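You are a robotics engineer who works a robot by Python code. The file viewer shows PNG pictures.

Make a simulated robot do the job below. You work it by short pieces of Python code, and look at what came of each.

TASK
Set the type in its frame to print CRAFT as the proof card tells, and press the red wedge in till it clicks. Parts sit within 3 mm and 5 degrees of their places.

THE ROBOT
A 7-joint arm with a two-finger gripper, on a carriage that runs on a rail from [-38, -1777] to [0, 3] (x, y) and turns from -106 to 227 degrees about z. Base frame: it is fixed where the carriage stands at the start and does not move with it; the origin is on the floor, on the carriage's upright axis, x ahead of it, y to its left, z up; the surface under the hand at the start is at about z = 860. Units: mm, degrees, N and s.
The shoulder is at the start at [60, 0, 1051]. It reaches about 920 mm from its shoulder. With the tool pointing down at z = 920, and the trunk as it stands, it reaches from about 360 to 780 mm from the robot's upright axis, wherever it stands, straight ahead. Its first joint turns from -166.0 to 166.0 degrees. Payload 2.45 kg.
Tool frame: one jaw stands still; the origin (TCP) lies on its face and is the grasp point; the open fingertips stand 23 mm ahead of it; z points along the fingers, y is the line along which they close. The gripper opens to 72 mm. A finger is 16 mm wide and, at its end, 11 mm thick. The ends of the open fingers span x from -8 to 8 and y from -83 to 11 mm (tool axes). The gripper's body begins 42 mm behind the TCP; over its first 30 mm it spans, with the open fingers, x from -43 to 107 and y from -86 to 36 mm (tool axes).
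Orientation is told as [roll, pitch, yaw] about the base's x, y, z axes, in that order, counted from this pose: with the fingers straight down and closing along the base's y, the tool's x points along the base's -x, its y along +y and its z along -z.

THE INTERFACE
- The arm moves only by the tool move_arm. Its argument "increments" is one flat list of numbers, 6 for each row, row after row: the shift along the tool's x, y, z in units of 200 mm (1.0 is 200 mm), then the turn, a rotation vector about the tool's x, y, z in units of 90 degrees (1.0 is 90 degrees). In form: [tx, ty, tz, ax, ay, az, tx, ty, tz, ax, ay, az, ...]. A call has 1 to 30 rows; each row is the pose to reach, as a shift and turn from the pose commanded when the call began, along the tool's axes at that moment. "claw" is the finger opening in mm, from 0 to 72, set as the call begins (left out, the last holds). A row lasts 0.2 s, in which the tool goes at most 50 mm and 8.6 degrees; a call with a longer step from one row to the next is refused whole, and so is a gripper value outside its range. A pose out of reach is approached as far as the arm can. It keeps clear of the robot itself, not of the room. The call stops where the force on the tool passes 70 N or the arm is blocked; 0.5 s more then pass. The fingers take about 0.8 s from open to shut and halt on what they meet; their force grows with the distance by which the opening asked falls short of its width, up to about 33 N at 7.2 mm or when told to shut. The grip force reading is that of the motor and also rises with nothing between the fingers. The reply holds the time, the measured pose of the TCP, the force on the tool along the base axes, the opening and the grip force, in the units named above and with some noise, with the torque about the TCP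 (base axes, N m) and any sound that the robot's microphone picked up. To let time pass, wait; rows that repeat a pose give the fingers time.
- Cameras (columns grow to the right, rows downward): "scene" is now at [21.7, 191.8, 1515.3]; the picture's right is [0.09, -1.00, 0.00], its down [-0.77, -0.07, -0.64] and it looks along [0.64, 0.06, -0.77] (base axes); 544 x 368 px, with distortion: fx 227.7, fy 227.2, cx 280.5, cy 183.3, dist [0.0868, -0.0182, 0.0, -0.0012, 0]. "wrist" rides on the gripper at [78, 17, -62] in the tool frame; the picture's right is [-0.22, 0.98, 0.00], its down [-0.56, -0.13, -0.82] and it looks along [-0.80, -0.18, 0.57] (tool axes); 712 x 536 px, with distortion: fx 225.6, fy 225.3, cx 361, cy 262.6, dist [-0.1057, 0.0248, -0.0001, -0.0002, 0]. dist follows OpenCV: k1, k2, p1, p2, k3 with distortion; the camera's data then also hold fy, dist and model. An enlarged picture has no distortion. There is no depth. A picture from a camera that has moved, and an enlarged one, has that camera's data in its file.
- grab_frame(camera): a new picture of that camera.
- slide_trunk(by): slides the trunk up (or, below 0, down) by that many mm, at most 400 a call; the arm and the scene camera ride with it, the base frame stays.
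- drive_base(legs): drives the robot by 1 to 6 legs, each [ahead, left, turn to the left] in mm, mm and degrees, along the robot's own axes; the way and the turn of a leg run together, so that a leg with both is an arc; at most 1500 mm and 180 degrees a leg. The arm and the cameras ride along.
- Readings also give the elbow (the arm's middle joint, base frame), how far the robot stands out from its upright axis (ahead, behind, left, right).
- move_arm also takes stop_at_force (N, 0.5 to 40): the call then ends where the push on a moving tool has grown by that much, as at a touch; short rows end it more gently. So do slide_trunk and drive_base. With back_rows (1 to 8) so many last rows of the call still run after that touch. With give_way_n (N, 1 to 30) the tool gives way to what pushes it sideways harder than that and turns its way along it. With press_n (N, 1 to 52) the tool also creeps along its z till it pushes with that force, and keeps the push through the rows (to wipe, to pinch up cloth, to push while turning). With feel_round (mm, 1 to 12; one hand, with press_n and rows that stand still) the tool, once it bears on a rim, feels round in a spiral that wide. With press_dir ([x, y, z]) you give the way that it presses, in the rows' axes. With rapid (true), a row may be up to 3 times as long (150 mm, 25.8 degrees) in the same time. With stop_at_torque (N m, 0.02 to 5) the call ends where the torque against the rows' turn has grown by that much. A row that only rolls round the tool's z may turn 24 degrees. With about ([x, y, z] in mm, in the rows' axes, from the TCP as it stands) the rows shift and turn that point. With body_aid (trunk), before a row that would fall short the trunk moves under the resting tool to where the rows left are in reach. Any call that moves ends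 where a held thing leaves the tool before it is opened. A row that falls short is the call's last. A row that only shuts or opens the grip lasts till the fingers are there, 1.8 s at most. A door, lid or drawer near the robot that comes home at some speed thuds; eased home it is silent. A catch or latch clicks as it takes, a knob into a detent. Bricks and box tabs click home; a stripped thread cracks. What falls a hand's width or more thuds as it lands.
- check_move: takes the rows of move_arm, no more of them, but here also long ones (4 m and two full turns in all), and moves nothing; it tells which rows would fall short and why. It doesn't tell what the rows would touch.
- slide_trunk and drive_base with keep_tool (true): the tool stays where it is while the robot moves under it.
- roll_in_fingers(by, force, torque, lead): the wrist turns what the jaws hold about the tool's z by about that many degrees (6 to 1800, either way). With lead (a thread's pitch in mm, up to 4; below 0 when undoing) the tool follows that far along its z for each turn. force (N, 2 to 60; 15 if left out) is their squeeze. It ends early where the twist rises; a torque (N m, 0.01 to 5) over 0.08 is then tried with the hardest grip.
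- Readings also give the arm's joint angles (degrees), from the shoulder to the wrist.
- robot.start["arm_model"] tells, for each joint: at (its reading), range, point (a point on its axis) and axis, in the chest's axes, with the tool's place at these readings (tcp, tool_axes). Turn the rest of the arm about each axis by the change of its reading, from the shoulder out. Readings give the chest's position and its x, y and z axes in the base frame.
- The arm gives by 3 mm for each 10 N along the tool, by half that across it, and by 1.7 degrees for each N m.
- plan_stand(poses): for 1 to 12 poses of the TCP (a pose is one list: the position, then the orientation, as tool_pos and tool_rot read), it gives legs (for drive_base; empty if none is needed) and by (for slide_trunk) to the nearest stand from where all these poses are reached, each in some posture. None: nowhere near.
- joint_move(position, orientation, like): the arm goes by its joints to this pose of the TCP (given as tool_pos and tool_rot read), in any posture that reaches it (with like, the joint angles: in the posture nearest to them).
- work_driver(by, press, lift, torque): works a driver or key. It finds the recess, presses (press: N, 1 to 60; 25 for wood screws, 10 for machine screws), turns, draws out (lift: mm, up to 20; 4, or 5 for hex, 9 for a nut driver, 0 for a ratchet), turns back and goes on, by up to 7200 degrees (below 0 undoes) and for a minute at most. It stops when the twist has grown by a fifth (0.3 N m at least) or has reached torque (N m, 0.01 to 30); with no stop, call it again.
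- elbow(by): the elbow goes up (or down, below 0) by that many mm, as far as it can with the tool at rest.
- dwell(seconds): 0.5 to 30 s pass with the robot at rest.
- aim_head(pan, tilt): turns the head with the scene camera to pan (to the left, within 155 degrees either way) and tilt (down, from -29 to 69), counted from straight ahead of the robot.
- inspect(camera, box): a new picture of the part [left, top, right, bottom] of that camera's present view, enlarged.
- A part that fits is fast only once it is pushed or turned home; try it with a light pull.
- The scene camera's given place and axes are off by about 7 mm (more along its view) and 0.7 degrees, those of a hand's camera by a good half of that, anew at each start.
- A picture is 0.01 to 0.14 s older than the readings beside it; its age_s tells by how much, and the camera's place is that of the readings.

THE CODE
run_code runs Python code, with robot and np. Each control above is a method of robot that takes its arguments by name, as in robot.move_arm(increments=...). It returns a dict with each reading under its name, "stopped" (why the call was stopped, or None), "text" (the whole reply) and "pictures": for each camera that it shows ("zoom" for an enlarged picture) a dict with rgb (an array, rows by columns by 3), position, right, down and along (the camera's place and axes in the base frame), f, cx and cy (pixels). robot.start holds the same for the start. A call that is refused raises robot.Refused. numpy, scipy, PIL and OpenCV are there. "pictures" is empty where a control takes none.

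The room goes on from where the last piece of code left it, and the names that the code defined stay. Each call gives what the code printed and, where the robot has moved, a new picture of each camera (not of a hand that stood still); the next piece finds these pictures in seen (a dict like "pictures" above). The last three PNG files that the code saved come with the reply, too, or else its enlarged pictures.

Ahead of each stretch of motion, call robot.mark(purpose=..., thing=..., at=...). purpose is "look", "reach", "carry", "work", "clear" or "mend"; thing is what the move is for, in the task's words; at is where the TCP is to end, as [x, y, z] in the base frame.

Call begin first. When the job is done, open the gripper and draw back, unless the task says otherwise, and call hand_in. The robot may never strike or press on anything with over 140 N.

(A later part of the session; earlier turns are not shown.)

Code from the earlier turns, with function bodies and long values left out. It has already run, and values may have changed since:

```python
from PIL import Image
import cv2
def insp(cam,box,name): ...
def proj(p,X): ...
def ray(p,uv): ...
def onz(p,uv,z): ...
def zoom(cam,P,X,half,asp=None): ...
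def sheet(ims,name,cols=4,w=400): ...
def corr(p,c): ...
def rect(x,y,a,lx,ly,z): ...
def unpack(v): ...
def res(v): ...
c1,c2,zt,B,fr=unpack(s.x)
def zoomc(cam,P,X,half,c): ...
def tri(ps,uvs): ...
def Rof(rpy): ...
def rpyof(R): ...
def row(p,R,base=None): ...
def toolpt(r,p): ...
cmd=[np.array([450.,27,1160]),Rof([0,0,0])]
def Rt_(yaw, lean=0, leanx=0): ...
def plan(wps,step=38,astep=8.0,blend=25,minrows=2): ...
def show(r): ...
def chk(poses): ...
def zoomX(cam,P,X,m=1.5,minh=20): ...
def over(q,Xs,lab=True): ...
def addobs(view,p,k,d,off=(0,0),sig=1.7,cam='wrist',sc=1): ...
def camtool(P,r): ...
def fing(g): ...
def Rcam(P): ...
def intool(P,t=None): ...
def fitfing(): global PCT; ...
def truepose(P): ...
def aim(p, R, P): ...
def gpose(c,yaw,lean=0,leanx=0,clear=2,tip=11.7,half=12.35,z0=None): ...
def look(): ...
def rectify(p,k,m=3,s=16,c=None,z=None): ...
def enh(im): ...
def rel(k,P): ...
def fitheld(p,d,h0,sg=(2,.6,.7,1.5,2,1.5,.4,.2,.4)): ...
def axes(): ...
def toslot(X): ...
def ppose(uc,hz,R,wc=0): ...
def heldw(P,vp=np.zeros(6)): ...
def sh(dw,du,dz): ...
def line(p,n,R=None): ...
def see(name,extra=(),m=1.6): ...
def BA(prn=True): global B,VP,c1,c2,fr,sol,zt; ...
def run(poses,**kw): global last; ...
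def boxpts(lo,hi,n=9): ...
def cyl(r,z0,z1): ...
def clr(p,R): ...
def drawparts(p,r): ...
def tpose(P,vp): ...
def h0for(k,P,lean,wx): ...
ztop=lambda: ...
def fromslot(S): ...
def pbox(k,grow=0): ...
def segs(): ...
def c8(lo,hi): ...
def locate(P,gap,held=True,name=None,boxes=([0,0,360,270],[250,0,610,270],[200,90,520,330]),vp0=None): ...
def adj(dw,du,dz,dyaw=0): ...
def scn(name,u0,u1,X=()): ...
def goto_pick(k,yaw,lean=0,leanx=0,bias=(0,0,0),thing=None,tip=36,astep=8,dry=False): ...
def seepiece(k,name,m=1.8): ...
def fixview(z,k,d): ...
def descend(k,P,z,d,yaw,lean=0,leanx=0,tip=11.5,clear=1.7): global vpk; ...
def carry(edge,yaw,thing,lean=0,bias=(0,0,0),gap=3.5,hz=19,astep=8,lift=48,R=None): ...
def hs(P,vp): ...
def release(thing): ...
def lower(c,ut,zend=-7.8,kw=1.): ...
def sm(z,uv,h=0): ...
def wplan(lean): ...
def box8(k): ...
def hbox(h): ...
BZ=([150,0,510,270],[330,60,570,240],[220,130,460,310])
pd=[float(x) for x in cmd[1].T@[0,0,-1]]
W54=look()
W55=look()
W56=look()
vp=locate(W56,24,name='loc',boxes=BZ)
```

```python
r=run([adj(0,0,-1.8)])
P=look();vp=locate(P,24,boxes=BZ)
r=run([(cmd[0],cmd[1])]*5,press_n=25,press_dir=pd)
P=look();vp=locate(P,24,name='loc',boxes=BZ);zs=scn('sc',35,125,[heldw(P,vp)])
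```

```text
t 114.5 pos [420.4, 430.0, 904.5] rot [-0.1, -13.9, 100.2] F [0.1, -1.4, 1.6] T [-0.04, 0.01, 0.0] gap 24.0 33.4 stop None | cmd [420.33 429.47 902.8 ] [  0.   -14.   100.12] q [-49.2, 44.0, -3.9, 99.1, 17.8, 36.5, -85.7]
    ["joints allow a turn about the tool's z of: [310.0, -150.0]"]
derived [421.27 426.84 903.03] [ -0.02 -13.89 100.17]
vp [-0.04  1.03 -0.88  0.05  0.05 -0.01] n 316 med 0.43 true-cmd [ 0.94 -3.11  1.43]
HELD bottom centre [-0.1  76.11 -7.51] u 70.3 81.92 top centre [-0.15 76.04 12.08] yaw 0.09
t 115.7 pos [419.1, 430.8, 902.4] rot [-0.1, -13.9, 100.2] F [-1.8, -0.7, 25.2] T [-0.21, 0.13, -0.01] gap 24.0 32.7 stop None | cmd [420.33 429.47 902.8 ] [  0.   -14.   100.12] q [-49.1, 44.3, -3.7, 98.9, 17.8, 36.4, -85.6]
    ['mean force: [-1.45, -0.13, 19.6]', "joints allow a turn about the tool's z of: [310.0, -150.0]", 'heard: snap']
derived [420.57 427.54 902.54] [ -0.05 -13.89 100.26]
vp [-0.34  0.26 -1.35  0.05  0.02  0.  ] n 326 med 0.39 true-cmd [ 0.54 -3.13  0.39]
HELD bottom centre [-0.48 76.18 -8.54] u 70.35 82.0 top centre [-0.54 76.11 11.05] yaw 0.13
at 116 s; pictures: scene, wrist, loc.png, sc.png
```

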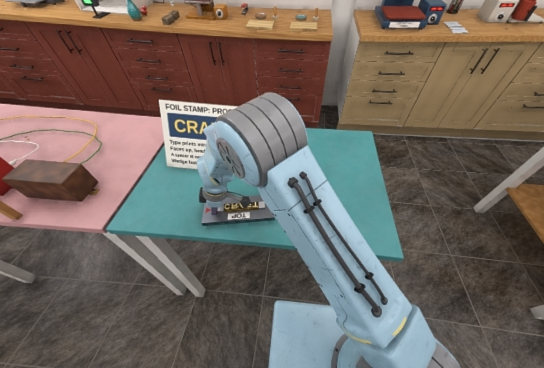

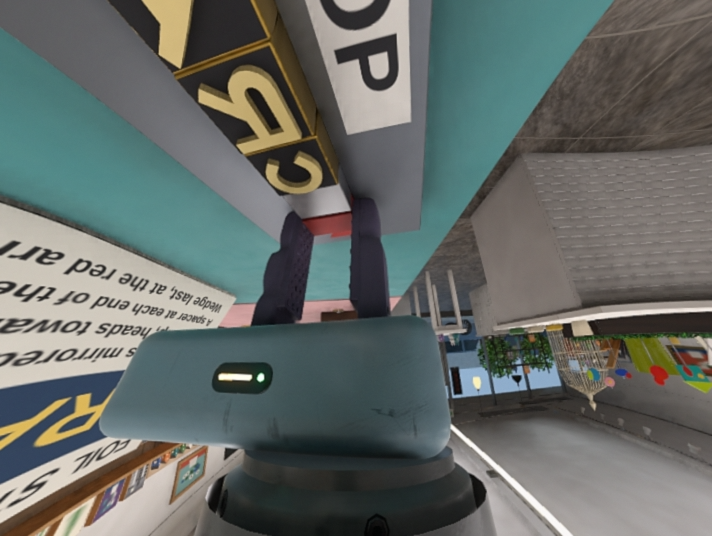

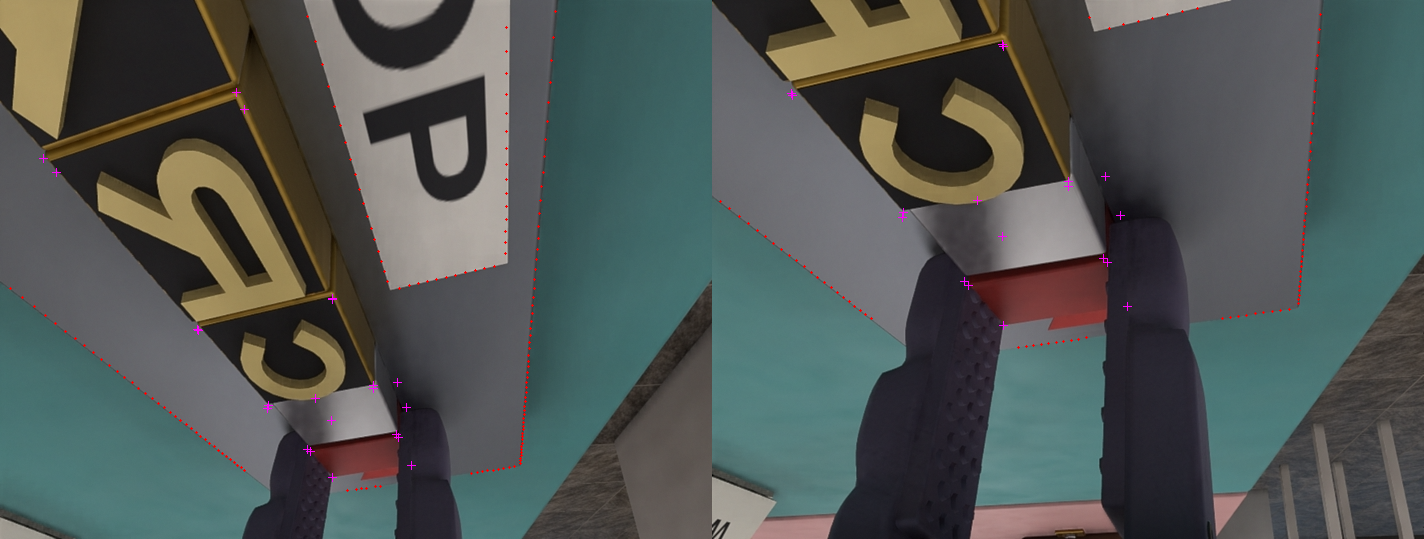

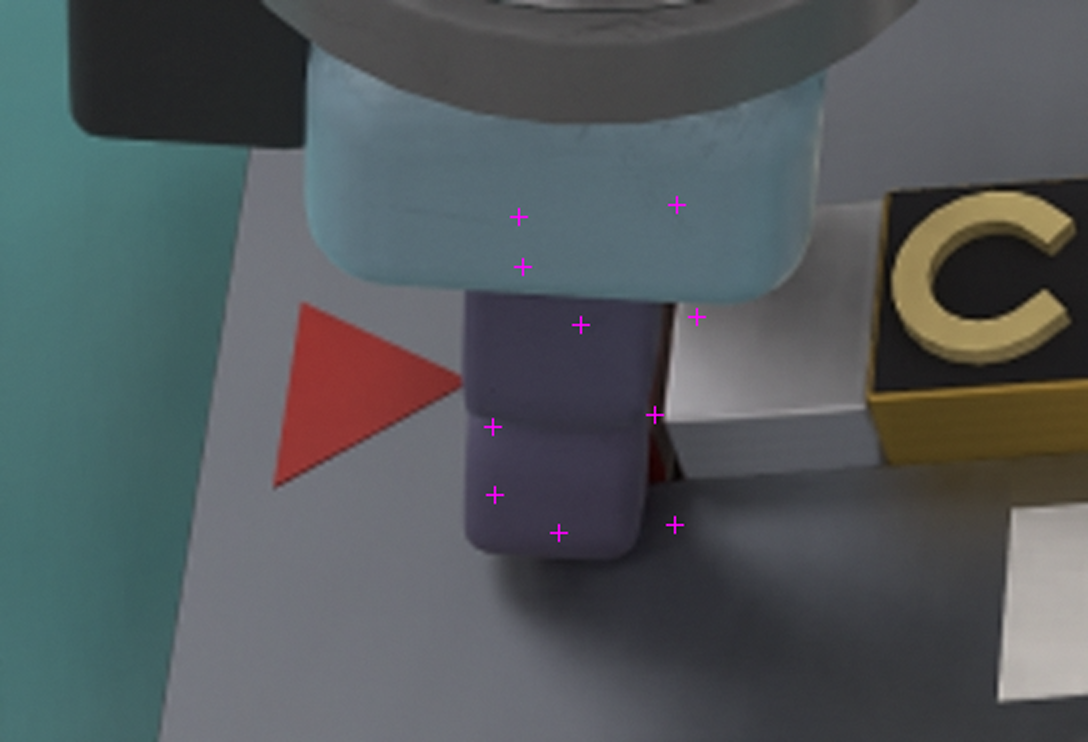

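```python
r=run([(cmd[0],cmd[1])]*4,press_n=3.5,press_dir=pd)
P=look();vp=locate(P,24,boxes=BZ)
cmd[0]=np.array([420.33,429.47,902.0])
end=np.array([450.,200,1030])
robot.mark(purpose='clear',thing='red wedge',at=[*map(float,end)])
r=run([(cmd[0],cmd[1])],claw=45)
y=cmd[1][:,1]
ps=[(cmd[0]+y*3+[0,0,.5],cmd[1])]
c0=cmd[0].copy();cmd[0]=ps[0][0]
ps+=plan([(c0+y*5+[0,0,55],cmd[1]),([460,90,1020],Rt_(85))],blend=22)
cmd[0]=c0
t=chk(ps);print(len(ps),t);assert 'every row' in t
robot.mark(purpose='clear',thing='red wedge',at=[460,90,1020])
r=run(ps)
zf=scn('fin',-118,118,[box8('O')[:4]])
zw=scn('finw',35,110)
zall=insp('scene',[150,90,380,240],'all')
```

```text
t 116.7 pos [419.2, 430.9, 902.4] rot [0.0, -13.9, 100.2] F [0.2, 0.9, 1.4] T [-0.01, 0.01, 0.0] gap 24.0 33.6 stop None | cmd [420.33 429.47 902.8 ] [  0.   -14.   100.12] q [-49.0, 44.1, -3.7, 99.1, 17.6, 36.4, -85.5]
    ['mean force: [-0.72, 0.14, 7.37]', "joints allow a turn about the tool's z of: [310.0, -150.0]"]
derived [420.58 427.59 902.52] [  0.05 -13.83 100.26]
vp [-0.37  0.33 -1.38  0.05  0.02  0.  ] n 327 med 0.39 true-cmd [ 0.58 -3.09  0.43]
HELD bottom centre [-0.5  76.18 -8.53] u 70.35 82.01 top centre [-0.53 76.13 11.06] yaw 0.16
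t 117.5 pos [418.8, 430.8, 902.4] rot [0.0, -13.9, 100.2] F [-1.0, 0.2, 5.8] T [-0.02, -0.01, 0.01] gap 45.1 0.0 stop None | cmd [420.33 429.47 902.  ] [  0.   -14.   100.12] q [-49.0, 44.1, -3.6, 99.1, 17.6, 36.3, -85.5]
    ['mean force: [-0.55, 0.01, 4.5]', "joints allow a turn about the tool's z of: [310.0, -150.0]"]
14 every row is in reach
t 120.8 pos [459.0, 89.6, 1021.7] rot [0.0, 0.0, 85.3] F [-0.1, 0.3, -0.2] T [0.0, 0.0, 0.0] gap 45.1 0.0 stop None | cmd [ 460.   90. 1020.] [ 0.  0. 85.] q [-30.4, 20.0, -21.5, 120.0, -2.0, 48.6, -95.9]
    ["joints allow a turn about the tool's z of: [360.0, -130.0]"]
at 121 s; pictures: scene, wrist, fin.png, finw.png, all.png
```

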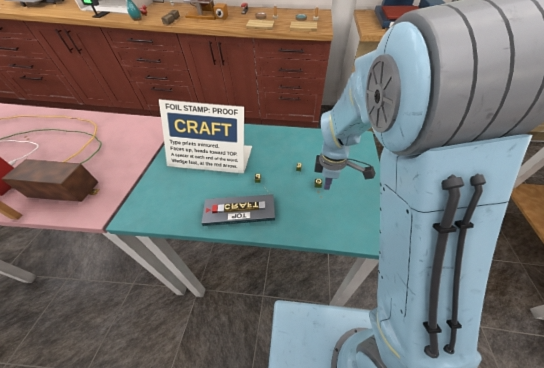

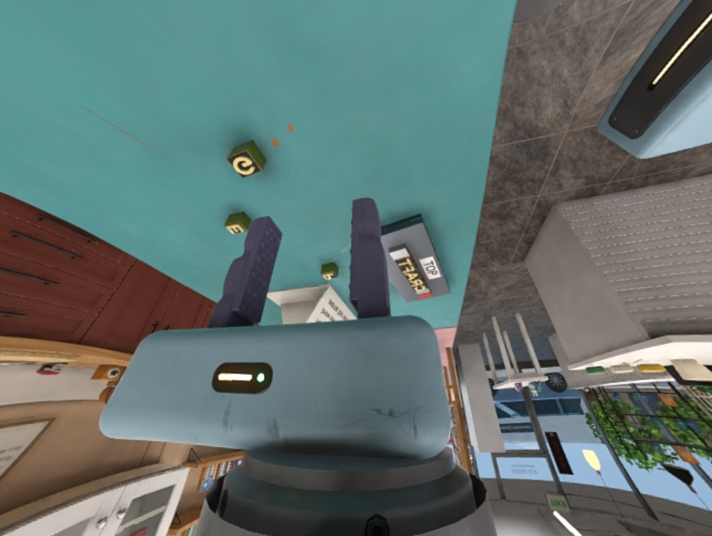

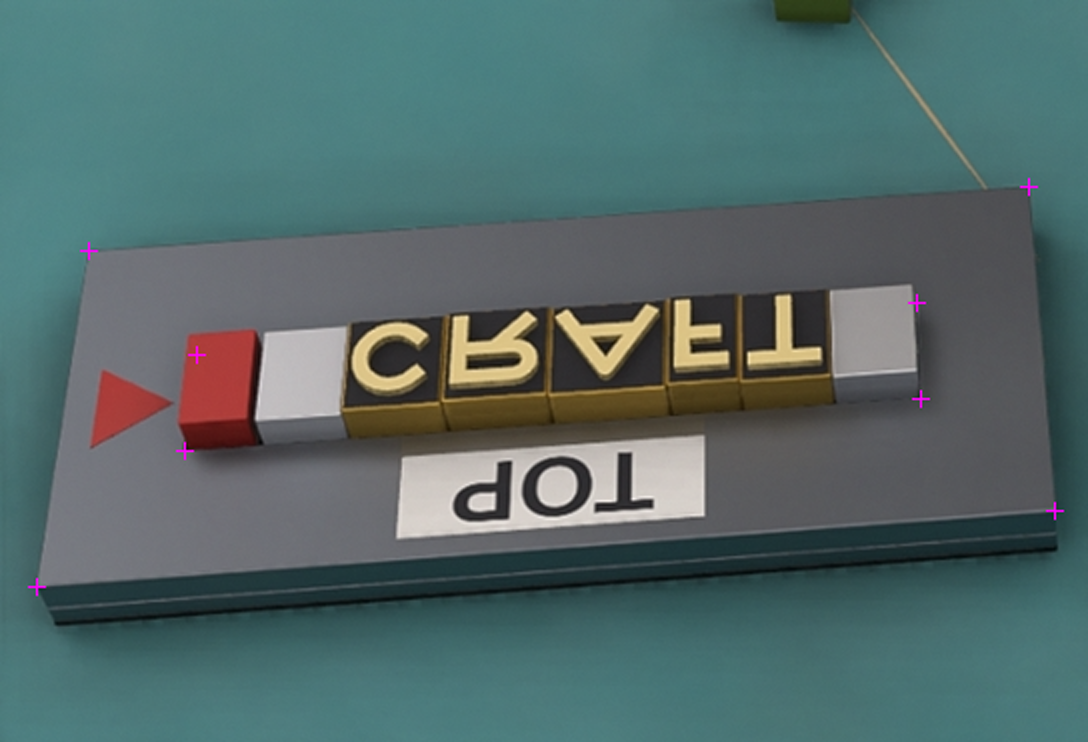

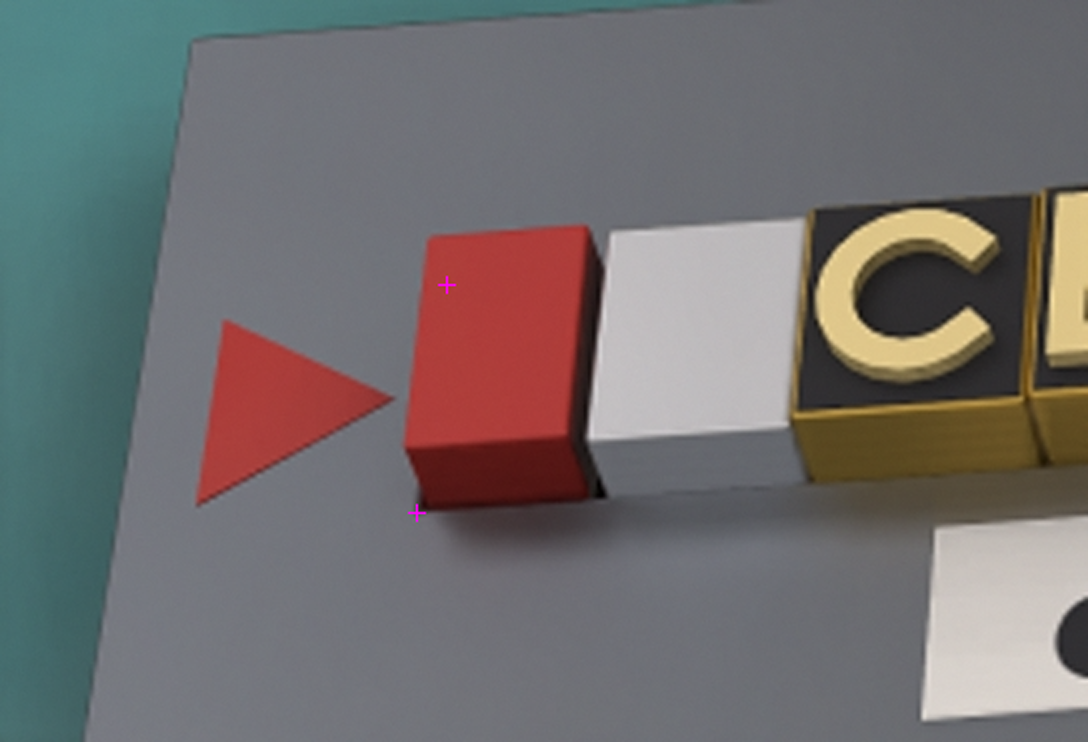

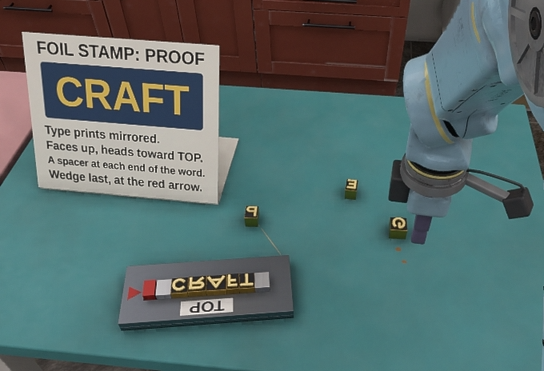

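```python
sm(zw,[(429,236),(589,224),(569,435),(404,447)],10.3);sm(zw,[(610,231),(587,440)],10.3)
uv=proj(corr(zf,c1),fromslot([[-50,120,12],[-50,-120,12],[50,-120,12],[50,120,12]]))
M=cv2.getPerspectiveTransform(uv.astype('f4'),np.array([[0,0],[960,0],[960,400],[0,400]],'f4'))
Image.fromarray(cv2.warpPerspective(zf['rgb'],M,(960,400),flags=cv2.INTER_CUBIC)).save('print.png')
a=robot.inspect(camera='scene',box=[240,130,380,225])['pictures']['zoom'];b=robot.inspect(camera='scene',box=[150,90,270,180])['pictures']['zoom']
sheet([(a['rgb']/2+np.array(Image.open('type.png'))/2).astype('u1'),(b['rgb']/2+np.array(Image.open('card.png'))/2).astype('u1')],'cmp2',2,544)
```

```text
[[ 12.3   85.43  10.3 ]
 [ 12.39  69.65  10.3 ]
 [-12.79  69.33  10.3 ]
 [-12.81  85.26  10.3 ]]
[[ 11.35  67.48  10.3 ]
 [-13.54  67.53  10.3 ]]
at 121 s; pictures: print.png, cmp2.png
```

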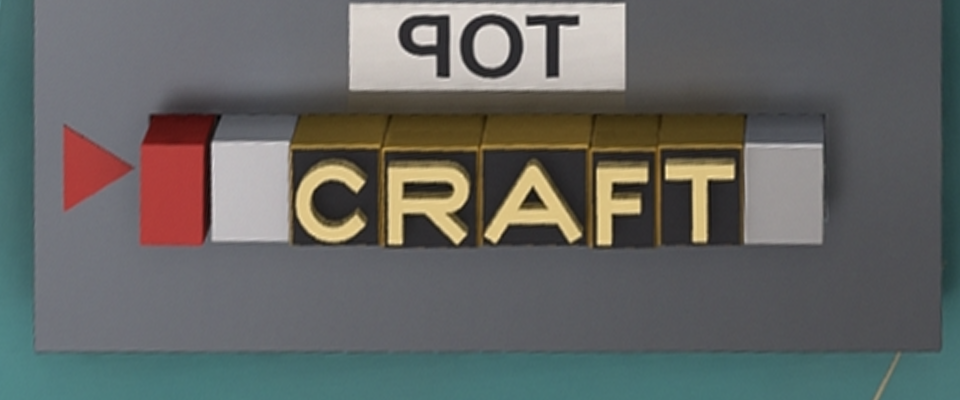

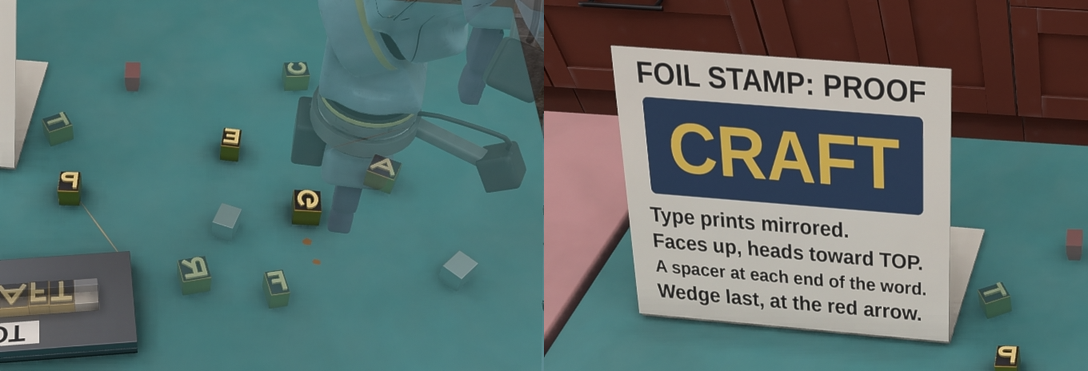

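Request:
hand_in()

```text
Handed in.
```

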